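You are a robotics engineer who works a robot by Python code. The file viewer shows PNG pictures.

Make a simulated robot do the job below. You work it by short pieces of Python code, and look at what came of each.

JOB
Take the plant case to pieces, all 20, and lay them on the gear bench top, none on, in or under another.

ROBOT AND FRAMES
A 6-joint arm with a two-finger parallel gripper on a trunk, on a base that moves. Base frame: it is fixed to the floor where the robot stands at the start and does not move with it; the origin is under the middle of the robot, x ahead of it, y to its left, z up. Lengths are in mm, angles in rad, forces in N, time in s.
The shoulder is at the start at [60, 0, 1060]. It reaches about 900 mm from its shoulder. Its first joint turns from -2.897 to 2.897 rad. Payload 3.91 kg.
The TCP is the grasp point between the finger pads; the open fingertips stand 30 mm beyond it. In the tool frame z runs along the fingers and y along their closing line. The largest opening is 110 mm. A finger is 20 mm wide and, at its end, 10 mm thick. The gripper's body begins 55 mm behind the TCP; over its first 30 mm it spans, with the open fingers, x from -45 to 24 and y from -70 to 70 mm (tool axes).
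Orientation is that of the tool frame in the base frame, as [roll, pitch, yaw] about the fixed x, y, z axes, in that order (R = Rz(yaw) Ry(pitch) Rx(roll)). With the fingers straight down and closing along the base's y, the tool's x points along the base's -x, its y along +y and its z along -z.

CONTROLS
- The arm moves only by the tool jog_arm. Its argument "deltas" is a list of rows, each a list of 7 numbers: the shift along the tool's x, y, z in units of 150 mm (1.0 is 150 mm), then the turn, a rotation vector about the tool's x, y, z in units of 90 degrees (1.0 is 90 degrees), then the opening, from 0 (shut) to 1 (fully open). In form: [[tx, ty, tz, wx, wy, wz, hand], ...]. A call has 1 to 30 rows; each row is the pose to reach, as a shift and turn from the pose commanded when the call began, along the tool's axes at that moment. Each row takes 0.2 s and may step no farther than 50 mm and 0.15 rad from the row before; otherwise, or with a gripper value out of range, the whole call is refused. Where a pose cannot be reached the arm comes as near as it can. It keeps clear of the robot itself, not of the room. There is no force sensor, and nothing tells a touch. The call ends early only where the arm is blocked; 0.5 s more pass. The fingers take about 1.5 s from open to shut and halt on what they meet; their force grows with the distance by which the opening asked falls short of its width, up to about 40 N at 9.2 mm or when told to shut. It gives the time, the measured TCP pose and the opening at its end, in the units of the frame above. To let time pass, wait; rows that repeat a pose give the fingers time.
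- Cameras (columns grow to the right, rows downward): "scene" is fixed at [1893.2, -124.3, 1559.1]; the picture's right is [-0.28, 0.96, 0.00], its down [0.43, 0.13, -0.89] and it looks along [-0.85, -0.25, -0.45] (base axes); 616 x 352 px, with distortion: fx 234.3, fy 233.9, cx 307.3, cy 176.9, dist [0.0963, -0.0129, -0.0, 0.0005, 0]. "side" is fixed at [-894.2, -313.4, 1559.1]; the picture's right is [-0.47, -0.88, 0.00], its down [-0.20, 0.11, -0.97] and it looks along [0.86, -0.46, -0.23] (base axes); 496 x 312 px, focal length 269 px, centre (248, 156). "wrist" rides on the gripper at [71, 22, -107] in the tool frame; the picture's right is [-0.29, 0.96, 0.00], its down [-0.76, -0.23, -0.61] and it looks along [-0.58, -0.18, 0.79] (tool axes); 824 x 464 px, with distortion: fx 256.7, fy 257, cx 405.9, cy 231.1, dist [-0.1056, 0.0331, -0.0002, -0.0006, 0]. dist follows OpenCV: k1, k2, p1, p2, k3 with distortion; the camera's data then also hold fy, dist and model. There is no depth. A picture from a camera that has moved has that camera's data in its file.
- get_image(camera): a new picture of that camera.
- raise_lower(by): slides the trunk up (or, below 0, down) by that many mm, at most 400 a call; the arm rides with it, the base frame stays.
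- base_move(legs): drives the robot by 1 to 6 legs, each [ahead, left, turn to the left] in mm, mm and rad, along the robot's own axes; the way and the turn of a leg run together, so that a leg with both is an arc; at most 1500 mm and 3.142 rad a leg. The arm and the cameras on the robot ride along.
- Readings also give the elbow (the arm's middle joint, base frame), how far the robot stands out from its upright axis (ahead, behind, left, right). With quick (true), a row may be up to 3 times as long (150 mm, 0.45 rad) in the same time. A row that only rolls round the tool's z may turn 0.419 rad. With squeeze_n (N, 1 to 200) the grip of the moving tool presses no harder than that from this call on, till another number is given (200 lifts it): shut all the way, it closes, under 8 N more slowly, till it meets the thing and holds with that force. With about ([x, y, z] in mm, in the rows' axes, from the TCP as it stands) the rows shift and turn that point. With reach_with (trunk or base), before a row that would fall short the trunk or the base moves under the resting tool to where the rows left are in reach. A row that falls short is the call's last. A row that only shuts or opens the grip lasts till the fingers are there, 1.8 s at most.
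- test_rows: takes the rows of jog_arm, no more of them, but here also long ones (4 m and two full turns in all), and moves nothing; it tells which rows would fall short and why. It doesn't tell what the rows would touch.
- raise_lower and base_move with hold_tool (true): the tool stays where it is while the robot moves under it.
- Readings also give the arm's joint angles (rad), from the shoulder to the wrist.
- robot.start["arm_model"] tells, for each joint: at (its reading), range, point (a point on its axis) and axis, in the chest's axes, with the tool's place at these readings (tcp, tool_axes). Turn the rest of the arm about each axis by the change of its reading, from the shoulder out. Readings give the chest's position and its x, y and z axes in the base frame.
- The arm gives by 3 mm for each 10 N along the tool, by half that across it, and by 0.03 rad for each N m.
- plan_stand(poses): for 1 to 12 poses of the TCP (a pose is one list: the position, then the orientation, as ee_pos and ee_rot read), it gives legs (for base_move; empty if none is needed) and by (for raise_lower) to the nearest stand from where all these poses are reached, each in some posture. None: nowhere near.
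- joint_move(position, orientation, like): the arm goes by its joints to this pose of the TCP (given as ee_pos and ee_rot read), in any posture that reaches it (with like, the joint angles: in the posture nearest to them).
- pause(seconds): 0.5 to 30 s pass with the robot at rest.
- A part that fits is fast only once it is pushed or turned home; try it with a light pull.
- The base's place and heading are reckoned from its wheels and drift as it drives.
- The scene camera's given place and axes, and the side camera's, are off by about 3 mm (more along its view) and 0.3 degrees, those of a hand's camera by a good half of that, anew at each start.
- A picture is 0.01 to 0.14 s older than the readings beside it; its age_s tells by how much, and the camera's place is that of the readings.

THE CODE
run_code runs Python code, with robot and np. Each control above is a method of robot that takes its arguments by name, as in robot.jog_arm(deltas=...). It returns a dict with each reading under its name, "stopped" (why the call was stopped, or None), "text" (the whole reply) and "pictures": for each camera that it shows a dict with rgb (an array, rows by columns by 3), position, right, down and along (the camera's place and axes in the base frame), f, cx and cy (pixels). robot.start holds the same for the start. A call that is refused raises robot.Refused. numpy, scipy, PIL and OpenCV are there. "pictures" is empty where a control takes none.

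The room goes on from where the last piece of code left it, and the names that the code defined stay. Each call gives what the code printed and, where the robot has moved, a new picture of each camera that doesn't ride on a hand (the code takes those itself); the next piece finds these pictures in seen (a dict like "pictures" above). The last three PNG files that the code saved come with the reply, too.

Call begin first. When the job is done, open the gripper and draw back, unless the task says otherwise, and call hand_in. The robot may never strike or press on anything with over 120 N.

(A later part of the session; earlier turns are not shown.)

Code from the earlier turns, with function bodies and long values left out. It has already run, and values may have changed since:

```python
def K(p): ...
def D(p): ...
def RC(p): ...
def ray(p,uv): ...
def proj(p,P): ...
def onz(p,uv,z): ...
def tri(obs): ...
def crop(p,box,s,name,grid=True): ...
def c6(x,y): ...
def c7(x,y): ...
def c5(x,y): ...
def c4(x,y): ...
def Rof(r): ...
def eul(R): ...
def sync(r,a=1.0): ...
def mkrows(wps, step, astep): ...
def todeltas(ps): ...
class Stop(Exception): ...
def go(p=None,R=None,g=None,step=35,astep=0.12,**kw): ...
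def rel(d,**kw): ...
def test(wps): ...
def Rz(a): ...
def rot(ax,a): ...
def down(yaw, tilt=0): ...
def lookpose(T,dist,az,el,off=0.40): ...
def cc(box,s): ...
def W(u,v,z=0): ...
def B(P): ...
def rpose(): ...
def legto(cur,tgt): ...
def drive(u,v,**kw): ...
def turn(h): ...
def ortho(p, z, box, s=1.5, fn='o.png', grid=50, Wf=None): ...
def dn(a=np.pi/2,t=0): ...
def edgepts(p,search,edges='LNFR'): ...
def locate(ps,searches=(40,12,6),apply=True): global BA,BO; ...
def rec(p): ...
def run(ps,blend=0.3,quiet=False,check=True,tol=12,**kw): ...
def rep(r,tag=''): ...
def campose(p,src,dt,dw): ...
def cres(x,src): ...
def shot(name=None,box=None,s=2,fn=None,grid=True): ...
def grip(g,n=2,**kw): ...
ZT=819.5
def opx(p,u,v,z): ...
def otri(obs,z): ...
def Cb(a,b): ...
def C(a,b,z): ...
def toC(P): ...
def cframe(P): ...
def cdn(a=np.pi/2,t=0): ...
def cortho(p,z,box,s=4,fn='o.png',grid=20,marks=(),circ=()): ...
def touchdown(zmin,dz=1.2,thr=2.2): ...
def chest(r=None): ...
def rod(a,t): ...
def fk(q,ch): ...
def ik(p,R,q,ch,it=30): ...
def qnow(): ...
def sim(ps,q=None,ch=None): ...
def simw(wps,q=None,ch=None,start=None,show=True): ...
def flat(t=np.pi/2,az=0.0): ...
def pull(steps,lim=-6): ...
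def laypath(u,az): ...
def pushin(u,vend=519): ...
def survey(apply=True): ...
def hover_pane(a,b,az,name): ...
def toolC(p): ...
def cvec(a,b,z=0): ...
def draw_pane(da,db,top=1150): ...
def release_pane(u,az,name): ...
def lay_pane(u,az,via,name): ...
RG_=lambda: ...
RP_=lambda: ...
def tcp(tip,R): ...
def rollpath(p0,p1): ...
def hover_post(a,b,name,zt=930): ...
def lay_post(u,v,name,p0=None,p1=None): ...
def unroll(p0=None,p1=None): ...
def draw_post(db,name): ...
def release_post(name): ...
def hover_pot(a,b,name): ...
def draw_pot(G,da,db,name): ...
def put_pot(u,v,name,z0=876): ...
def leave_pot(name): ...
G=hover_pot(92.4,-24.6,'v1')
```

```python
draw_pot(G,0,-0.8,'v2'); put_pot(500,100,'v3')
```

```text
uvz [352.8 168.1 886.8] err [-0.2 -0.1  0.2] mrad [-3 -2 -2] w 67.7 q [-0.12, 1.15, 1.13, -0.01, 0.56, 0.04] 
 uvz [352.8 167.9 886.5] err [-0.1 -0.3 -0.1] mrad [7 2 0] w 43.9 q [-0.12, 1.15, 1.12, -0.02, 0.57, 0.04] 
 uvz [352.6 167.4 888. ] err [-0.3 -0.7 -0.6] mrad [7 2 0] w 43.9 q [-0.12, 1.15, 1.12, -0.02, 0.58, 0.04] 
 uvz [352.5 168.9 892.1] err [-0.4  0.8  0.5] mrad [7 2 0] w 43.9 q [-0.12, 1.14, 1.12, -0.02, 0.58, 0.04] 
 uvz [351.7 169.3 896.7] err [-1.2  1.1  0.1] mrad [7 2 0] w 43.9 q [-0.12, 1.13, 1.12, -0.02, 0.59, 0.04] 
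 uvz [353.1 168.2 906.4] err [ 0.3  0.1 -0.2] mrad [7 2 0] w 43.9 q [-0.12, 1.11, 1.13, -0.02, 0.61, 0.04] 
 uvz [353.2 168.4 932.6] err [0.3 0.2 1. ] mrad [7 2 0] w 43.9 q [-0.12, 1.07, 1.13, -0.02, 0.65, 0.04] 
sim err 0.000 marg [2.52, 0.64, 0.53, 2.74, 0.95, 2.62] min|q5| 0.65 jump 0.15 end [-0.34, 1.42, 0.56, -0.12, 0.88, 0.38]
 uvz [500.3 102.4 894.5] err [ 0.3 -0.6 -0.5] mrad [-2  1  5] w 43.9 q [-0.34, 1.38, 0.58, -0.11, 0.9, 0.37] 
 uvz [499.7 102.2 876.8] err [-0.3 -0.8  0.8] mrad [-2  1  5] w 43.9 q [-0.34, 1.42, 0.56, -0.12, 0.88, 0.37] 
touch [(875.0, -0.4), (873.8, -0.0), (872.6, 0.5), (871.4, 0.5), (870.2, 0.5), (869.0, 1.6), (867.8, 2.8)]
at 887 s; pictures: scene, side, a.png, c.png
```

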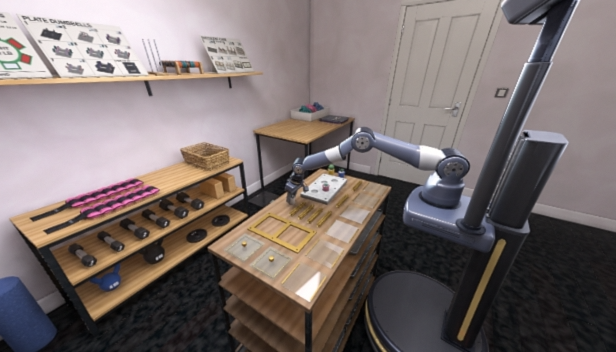

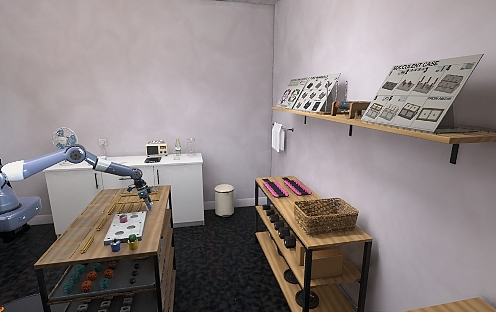

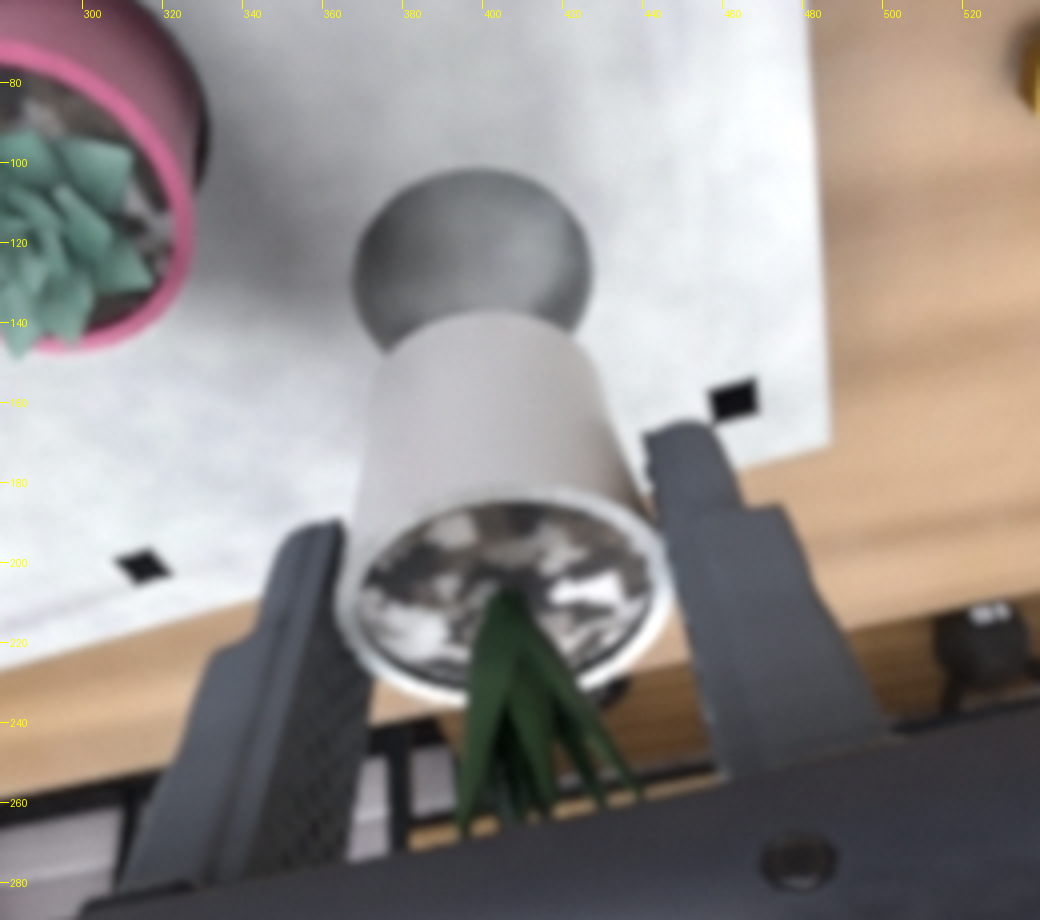

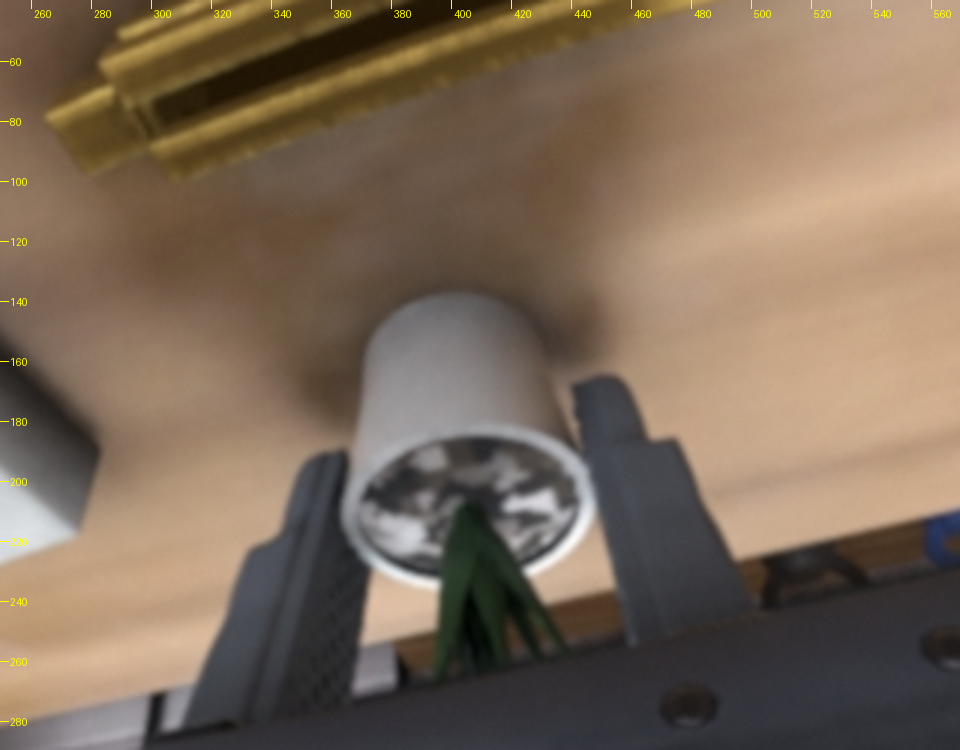

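```python
leave_pot('v4'); G=hover_pot(42.4,24.6,'x1')
```

```text
sim err 0.000 marg [2.56, 0.94, 0.71, 2.77, 1.01, 2.69] min|q5| 0.44 jump 0.17 end [-0.02, 1.06, 1.34, 0.05, 0.44, -0.11]
 uvz [ 298.9  214.6 1023.9] err [-0.9 -0.3 -2.7] mrad [-1  0  5] w 67.7 q [-0.02, 0.8, 1.33, 0.04, 0.71, -0.1] 
 uvz [299.  215.2 951.7] err [-0.8  0.3  0.1] mrad [-1 -2  3] w 67.7 q [-0.02, 0.93, 1.36, 0.04, 0.56, -0.1] 
tool [ 42.3  27.4 951. ] cmd [ 42.2  27.7 951.6]
at 894 s; pictures: scene, side, b.png, a.png
```

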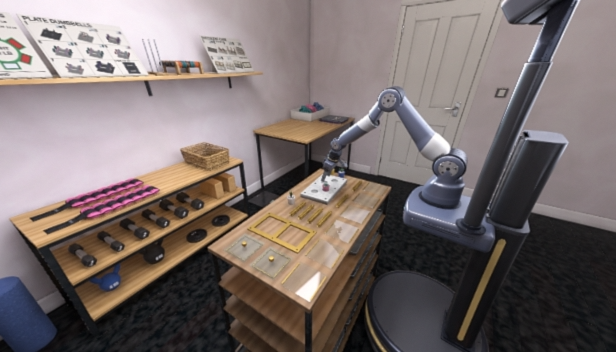

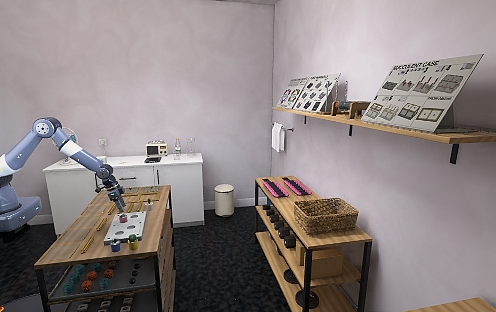

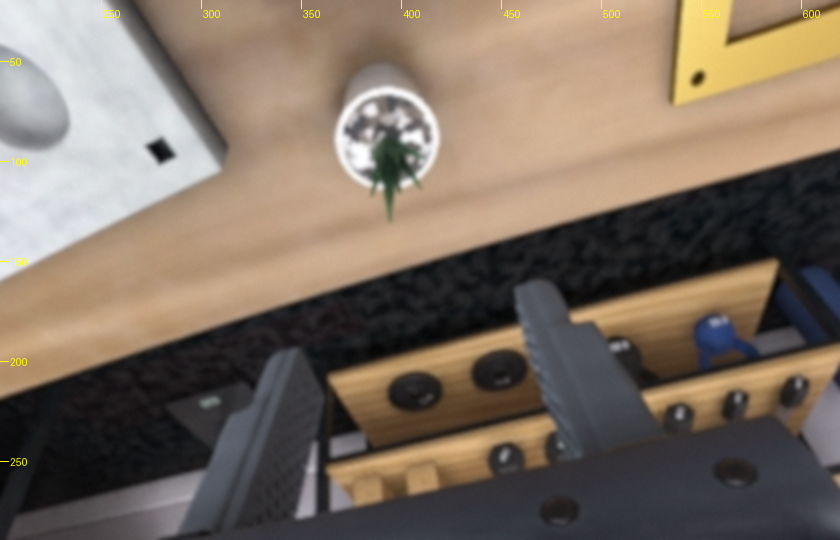

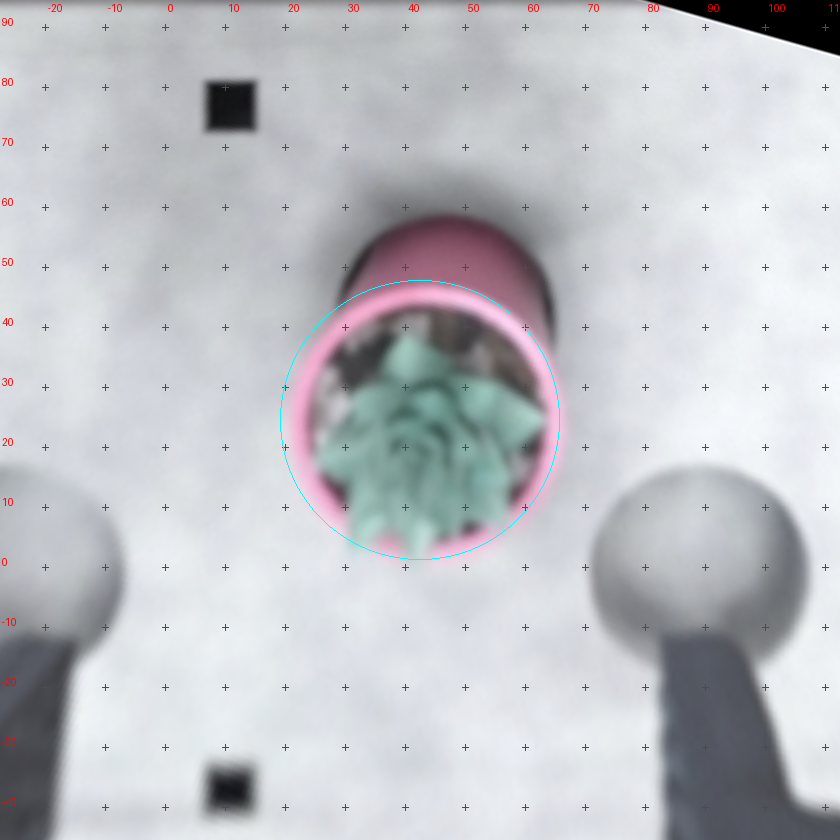

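```python
draw_pot(G,1.3,-0.5,'x2'); put_pot(47,277,'x3')
```

```text
uvz [301.9 214.9 886.2] err [ 0.7  0.3 -0.4] mrad [-1 -2  3] w 67.7 q [-0.03, 1.06, 1.34, 0.05, 0.44, -0.11] 
 uvz [300.9 214.6 887.9] err [-0.5 -0.1  1.5] mrad [3 0 0] w 43.7 q [-0.02, 1.06, 1.33, 0.05, 0.45, -0.11] 
 uvz [301.8 213.9 887.8] err [ 0.4 -0.7 -0.6] mrad [3 0 0] w 43.7 q [-0.03, 1.06, 1.33, 0.05, 0.45, -0.11] 
 uvz [300.9 212.5 892.1] err [-0.5 -2.1  0.7] mrad [1 0 0] w 43.7 q [-0.02, 1.06, 1.33, 0.05, 0.45, -0.11] 
 uvz [301.8 215.6 895.9] err [ 0.4  1.  -0.5] mrad [3 0 0] w 43.7 q [-0.03, 1.04, 1.34, 0.05, 0.46, -0.11] 
 uvz [301.4 214.9 907.5] err [0.  0.3 1.1] mrad [1 0 0] w 43.7 q [-0.03, 1.02, 1.34, 0.05, 0.48, -0.11] 
 uvz [302.2 214.7 931.6] err [0.8 0.1 0.2] mrad [1 0 0] w 43.7 q [-0.03, 0.97, 1.35, 0.04, 0.52, -0.1] 
sim err 0.000 marg [2.37, 0.97, 1.24, 2.54, 1.3, 2.22] min|q5| 0.48 jump 0.08 end [0.49, 1.09, 1.33, 0.32, 0.48, -0.78]
 uvz [ 46.7 281.  894.1] err [-0.3  1.  -0.9] mrad [-3 -2  2] w 43.7 q [0.49, 1.05, 1.34, 0.31, 0.51, -0.77] 
 uvz [ 48.1 280.  875.8] err [ 1.1  0.1 -0.2] mrad [-3 -3  3] w 43.7 q [0.49, 1.09, 1.33, 0.33, 0.48, -0.78] 
touch [(874.7, -0.5), (873.5, -0.3), (872.3, -0.4), (871.1, -0.3), (869.9, 0.8), (868.7, 2.0), (867.5, 3.2)]
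at 913 s; pictures: scene, side, a.png, c.png
```

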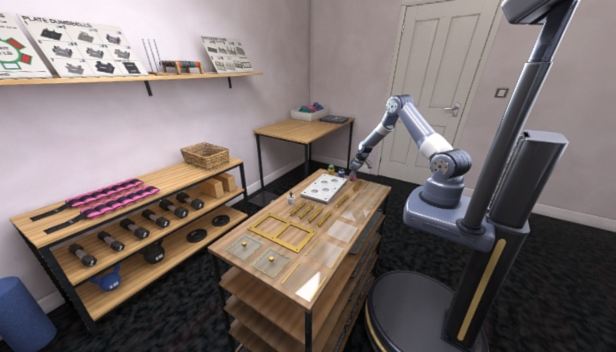

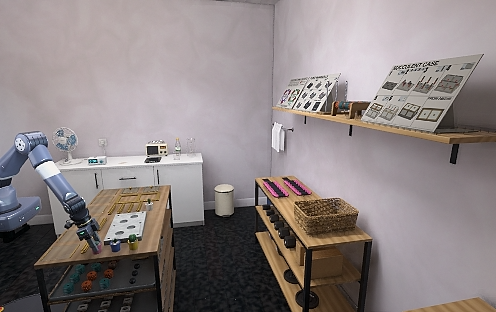

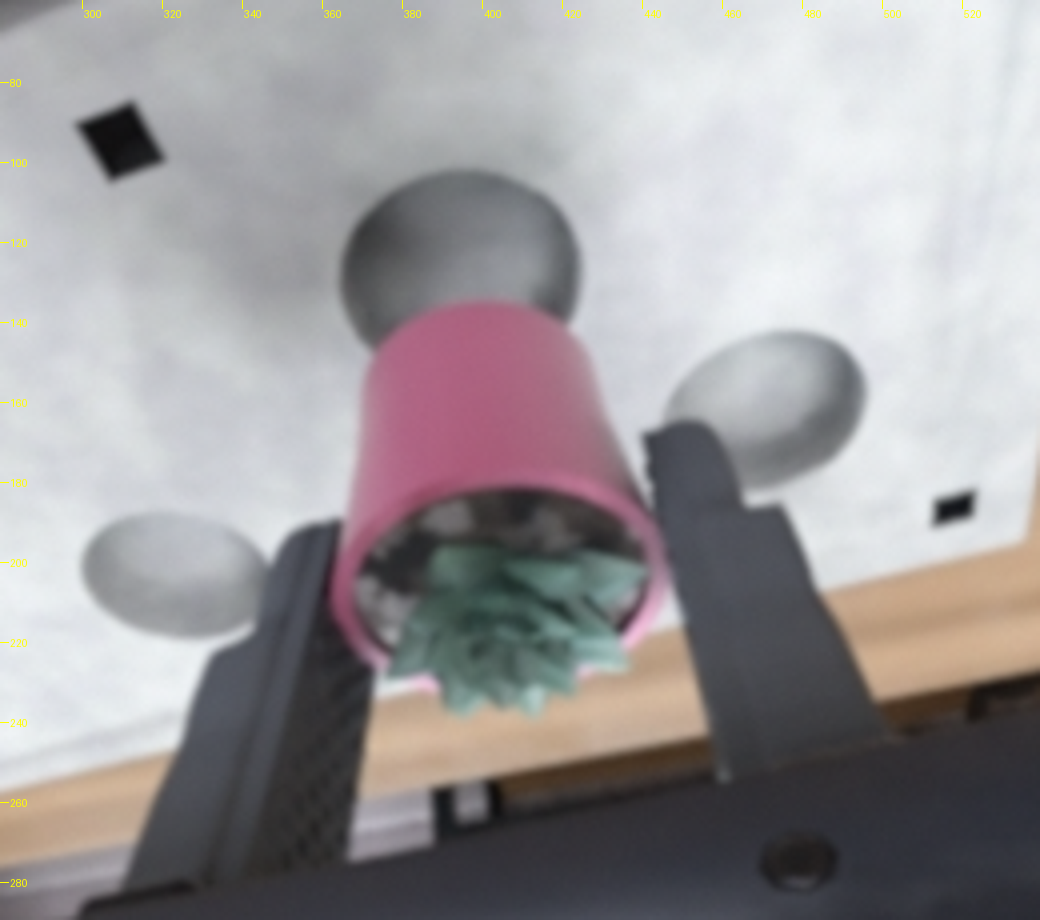

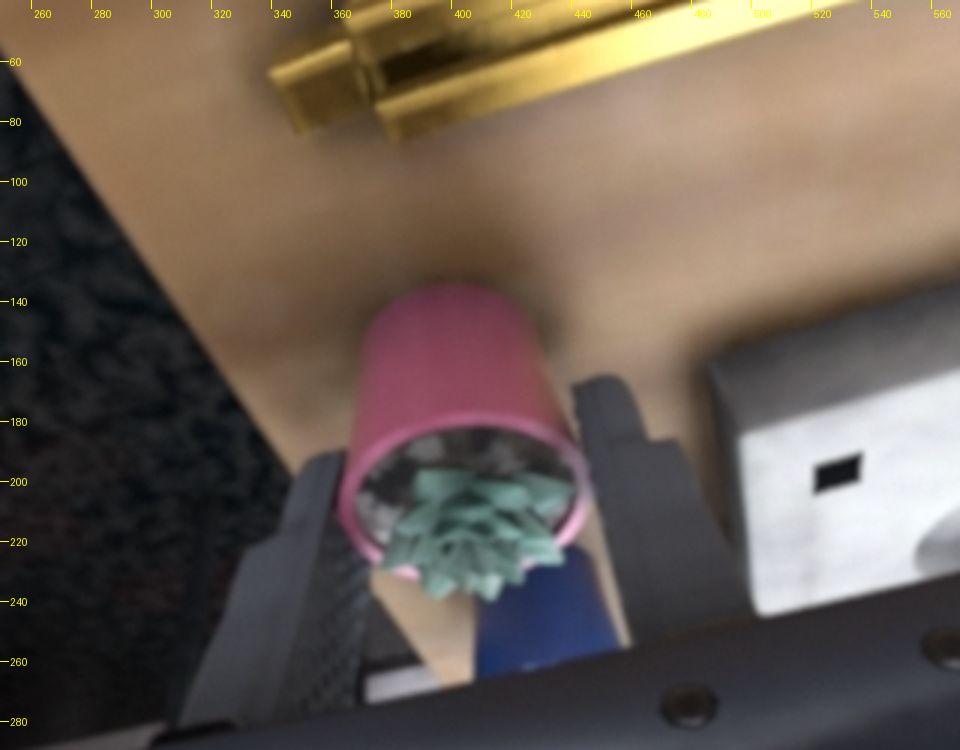

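```python
leave_pot('x4')
go(W(200,330,1120),g=1.0)
go(W(250,330,1280),dn(np.pi/2+0.29,0.15)); p=shot('y1'); ortho(p,ZT+5,(-30,670,-30,550),2.2,'a.png')
go(W(640,380,1260),dn(np.pi/2+0.29,0.15)); p=shot('y2'); ortho(p,ZT+5,(330,1010,-30,550),2.2,'b.png');
```

```text
uvz [ 200.4  329.3 1119. ] err [ 0.4 -0.7 -1. ] mrad [-3 -6 -1] w 110.0 q [0.22, 0.42, 1.62, 0.1, 0.82, -0.3] 
 uvz [ 248.9  329.2 1279.4] err [-1.1 -0.8 -0.6] mrad [-3  5 -8] w 110.0 q [0.05, 0.5, 0.98, -0.06, 1.79, -0.37] 
 uvz [ 640.2  379.2 1260.1] err [ 0.2 -0.8  0.1] mrad [ 0  4 -7] w 110.0 q [-0.71, 0.73, 0.67, 0.06, 1.87, 0.41]
at 924 s; pictures: scene, side, a.png, b.png
```

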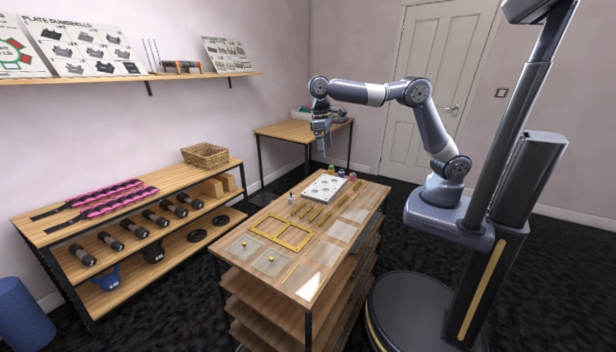

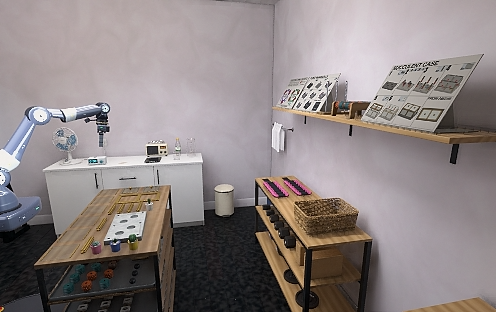

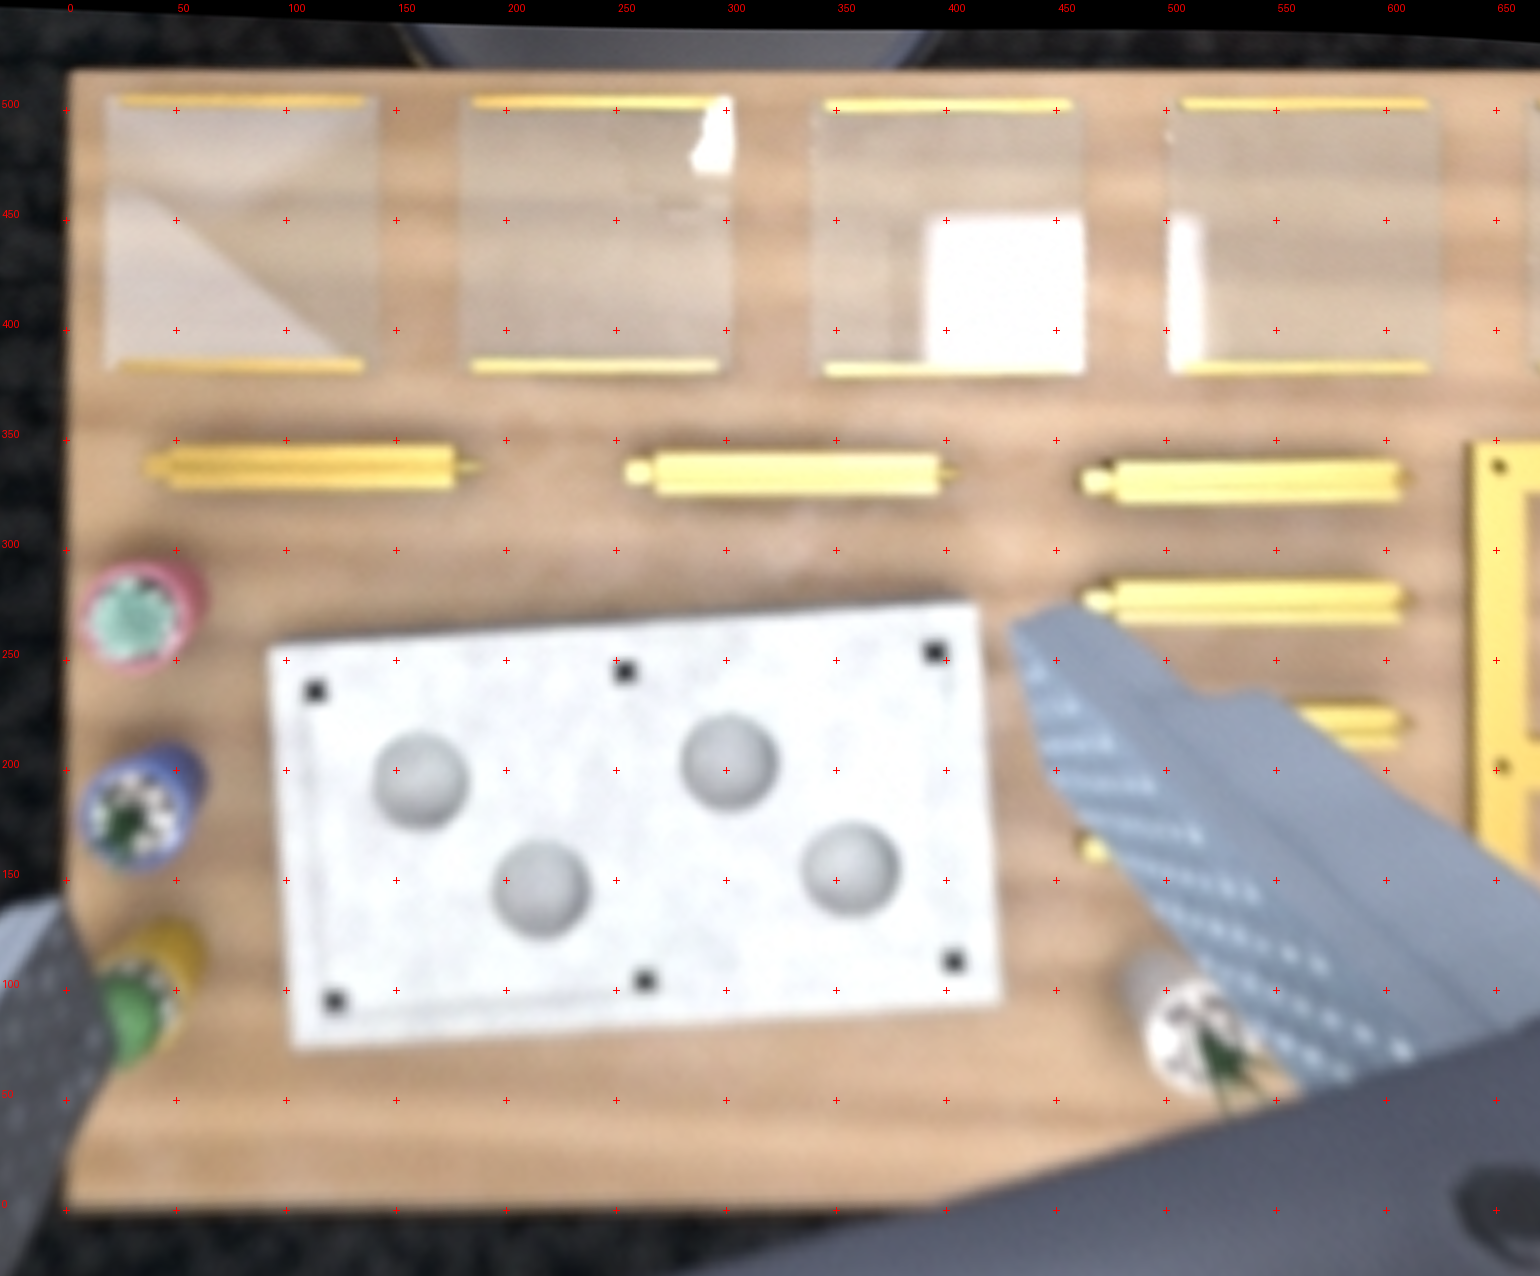

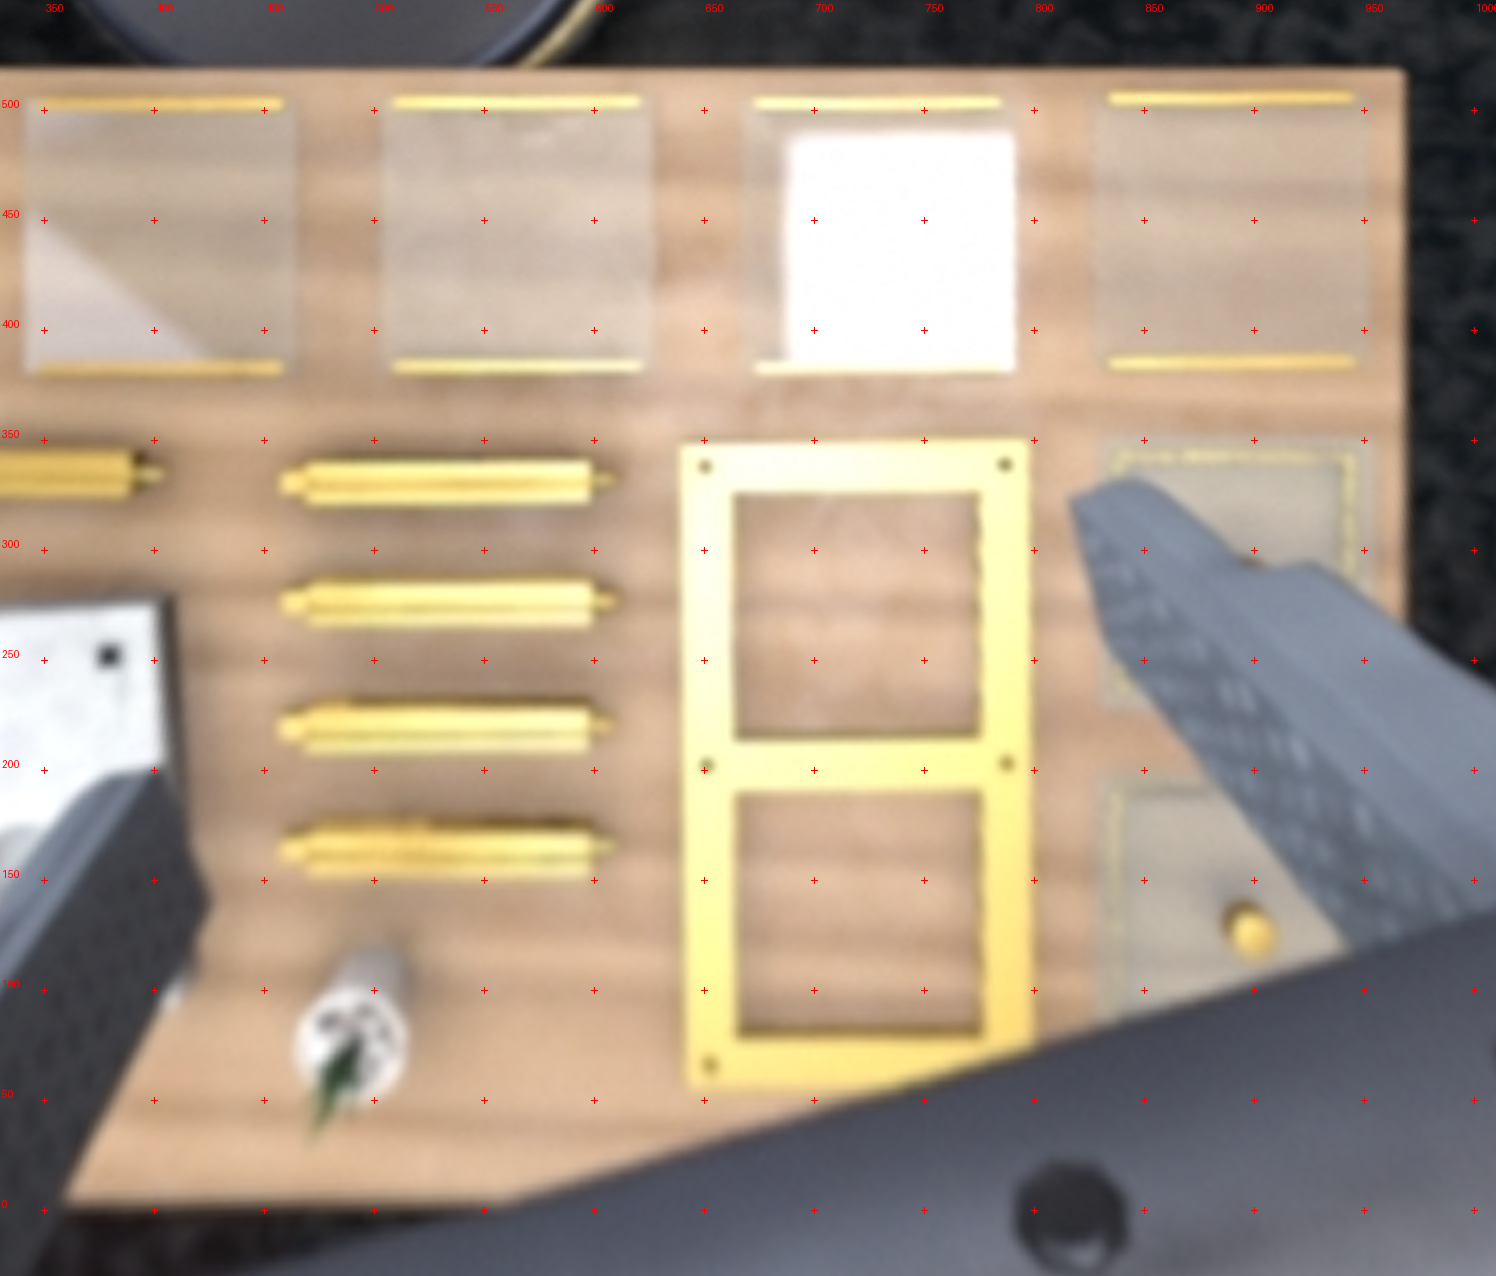

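```python
go(W(310,500,1260),dn(np.pi/2,0),g=1.0)
drive(300,1080); r=robot.pause(seconds=3); print(r['text'])
crop(robot.get_image(camera='scene')['pictures']['scene'],(200,145,400,320),7,'a.png',grid=False)
crop(robot.get_image(camera='side')['pictures']['side'],(25,175,185,280),8,'b.png',grid=False);
```

```text
uvz [ 311.9  499.4 1259.9] err [ 1.9 -0.6 -0.1] mrad [-5  2  2] w 110.0 q [-0.08, -0.05, 1.67, -0.0, 1.52, 0.04] 
base [913.1, 553.4, -1.781] uv [ 297.5 1084.2] None
time_s: 932.1
ee_pos: [862.2, 211.3, 1259.2]
ee_rot: [-3.141, 0.004, 1.391]
width: 110.0
joint angles: [-0.075, -0.054, 0.0, 1.672, -0.002, 1.522, 0.045]
elbow: [907.2, 543.0, 1510.8]
trunk travel left (down, up): [-589.0, 1.0]
robot x, y, heading: [913.1, 553.4, -1.781]
stands out: [390.0, 296.0, 296.0, 296.0]
chest position: [912.7, 551.9, 1149.5]
chest axes: [[-0.2074, -0.9782, -0.0001], [0.9782, -0.2074, -0.0005], [0.0004, -0.0002, 1.0]]
at 932 s; pictures: scene, side, a.png, b.png
```

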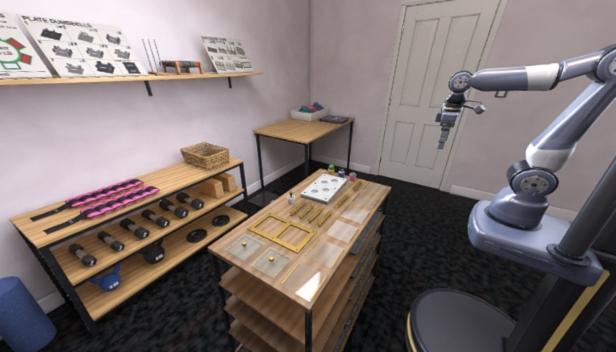

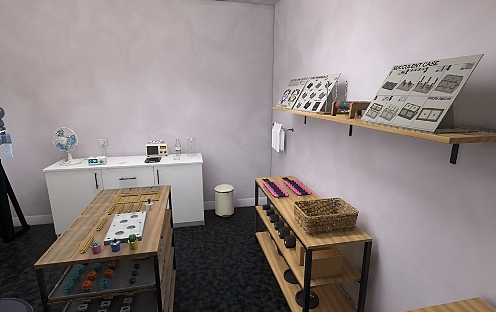

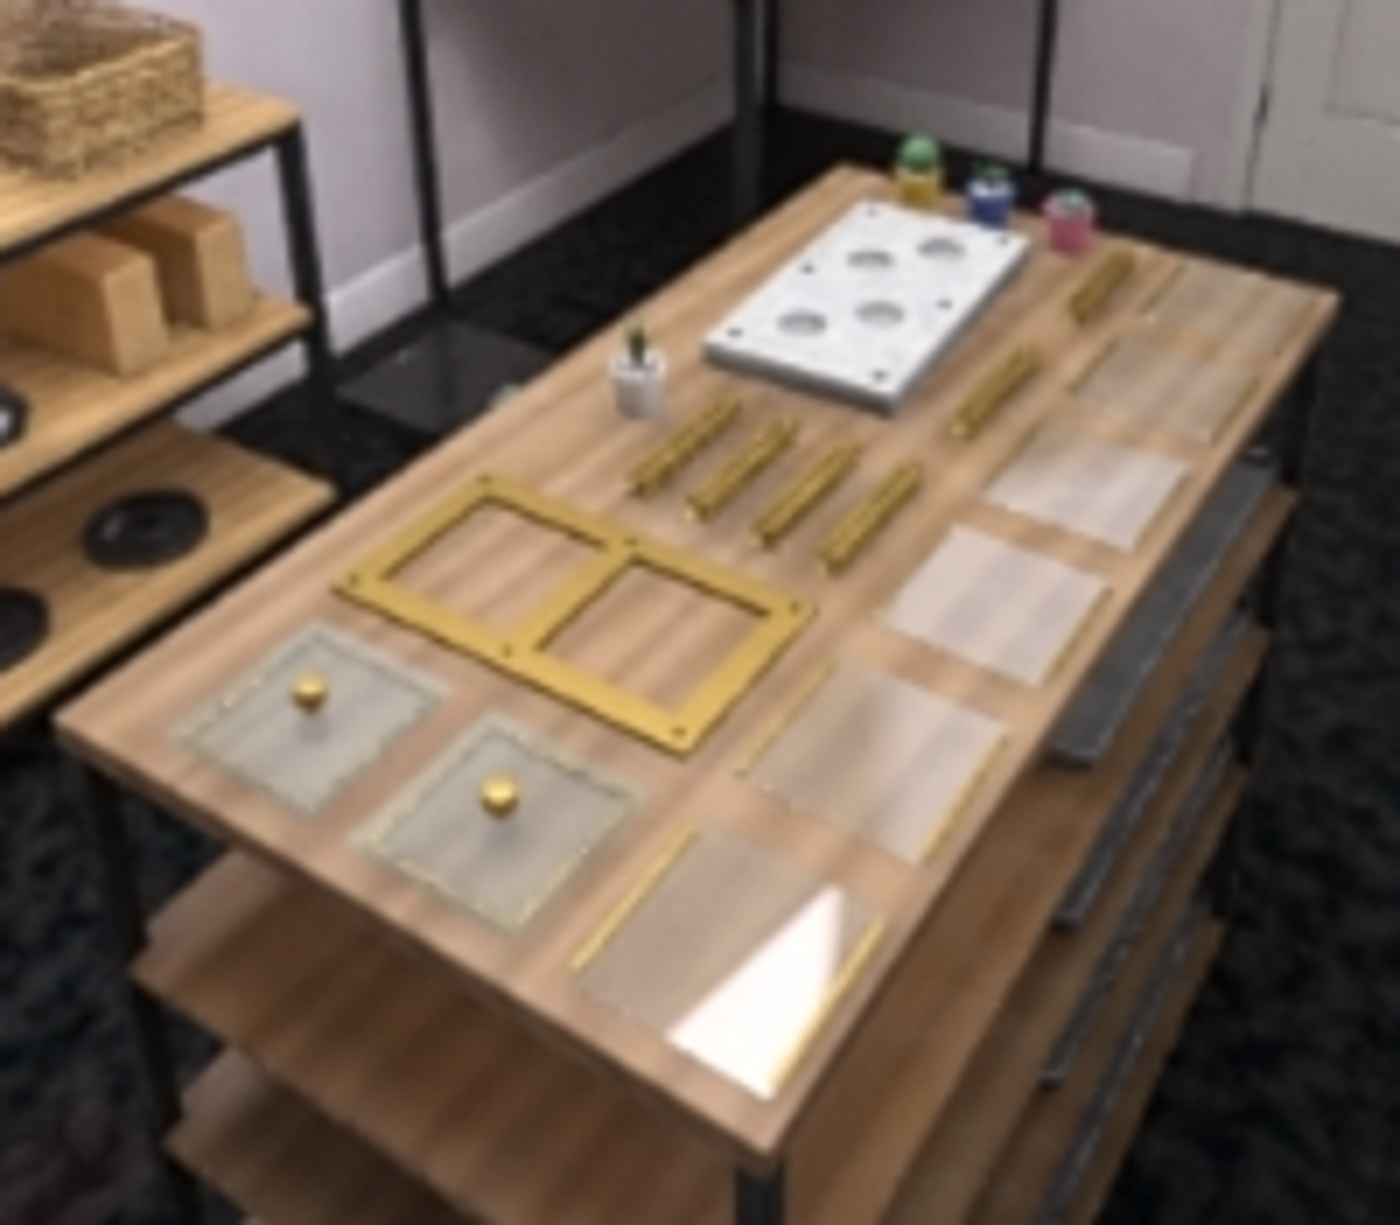

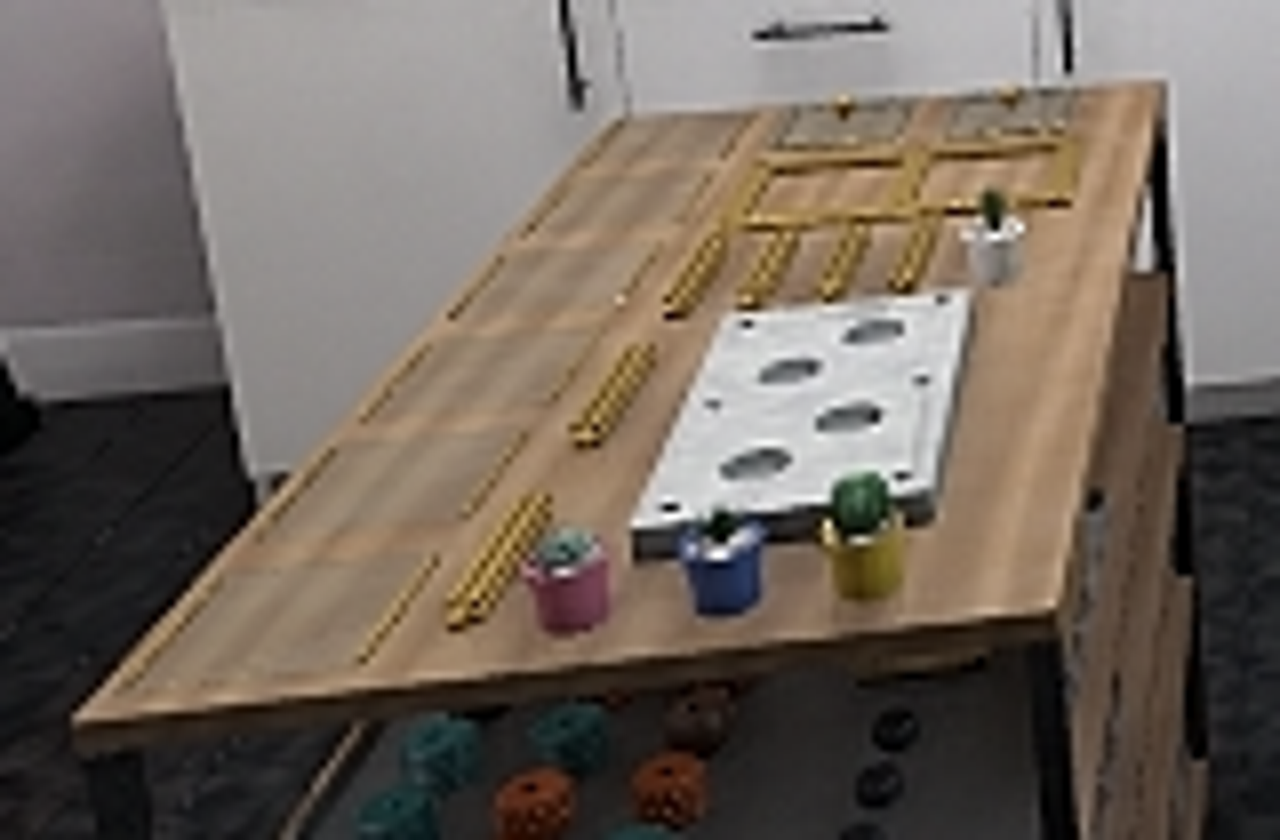

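Request:
hand_in()

```text
Handed in.
```

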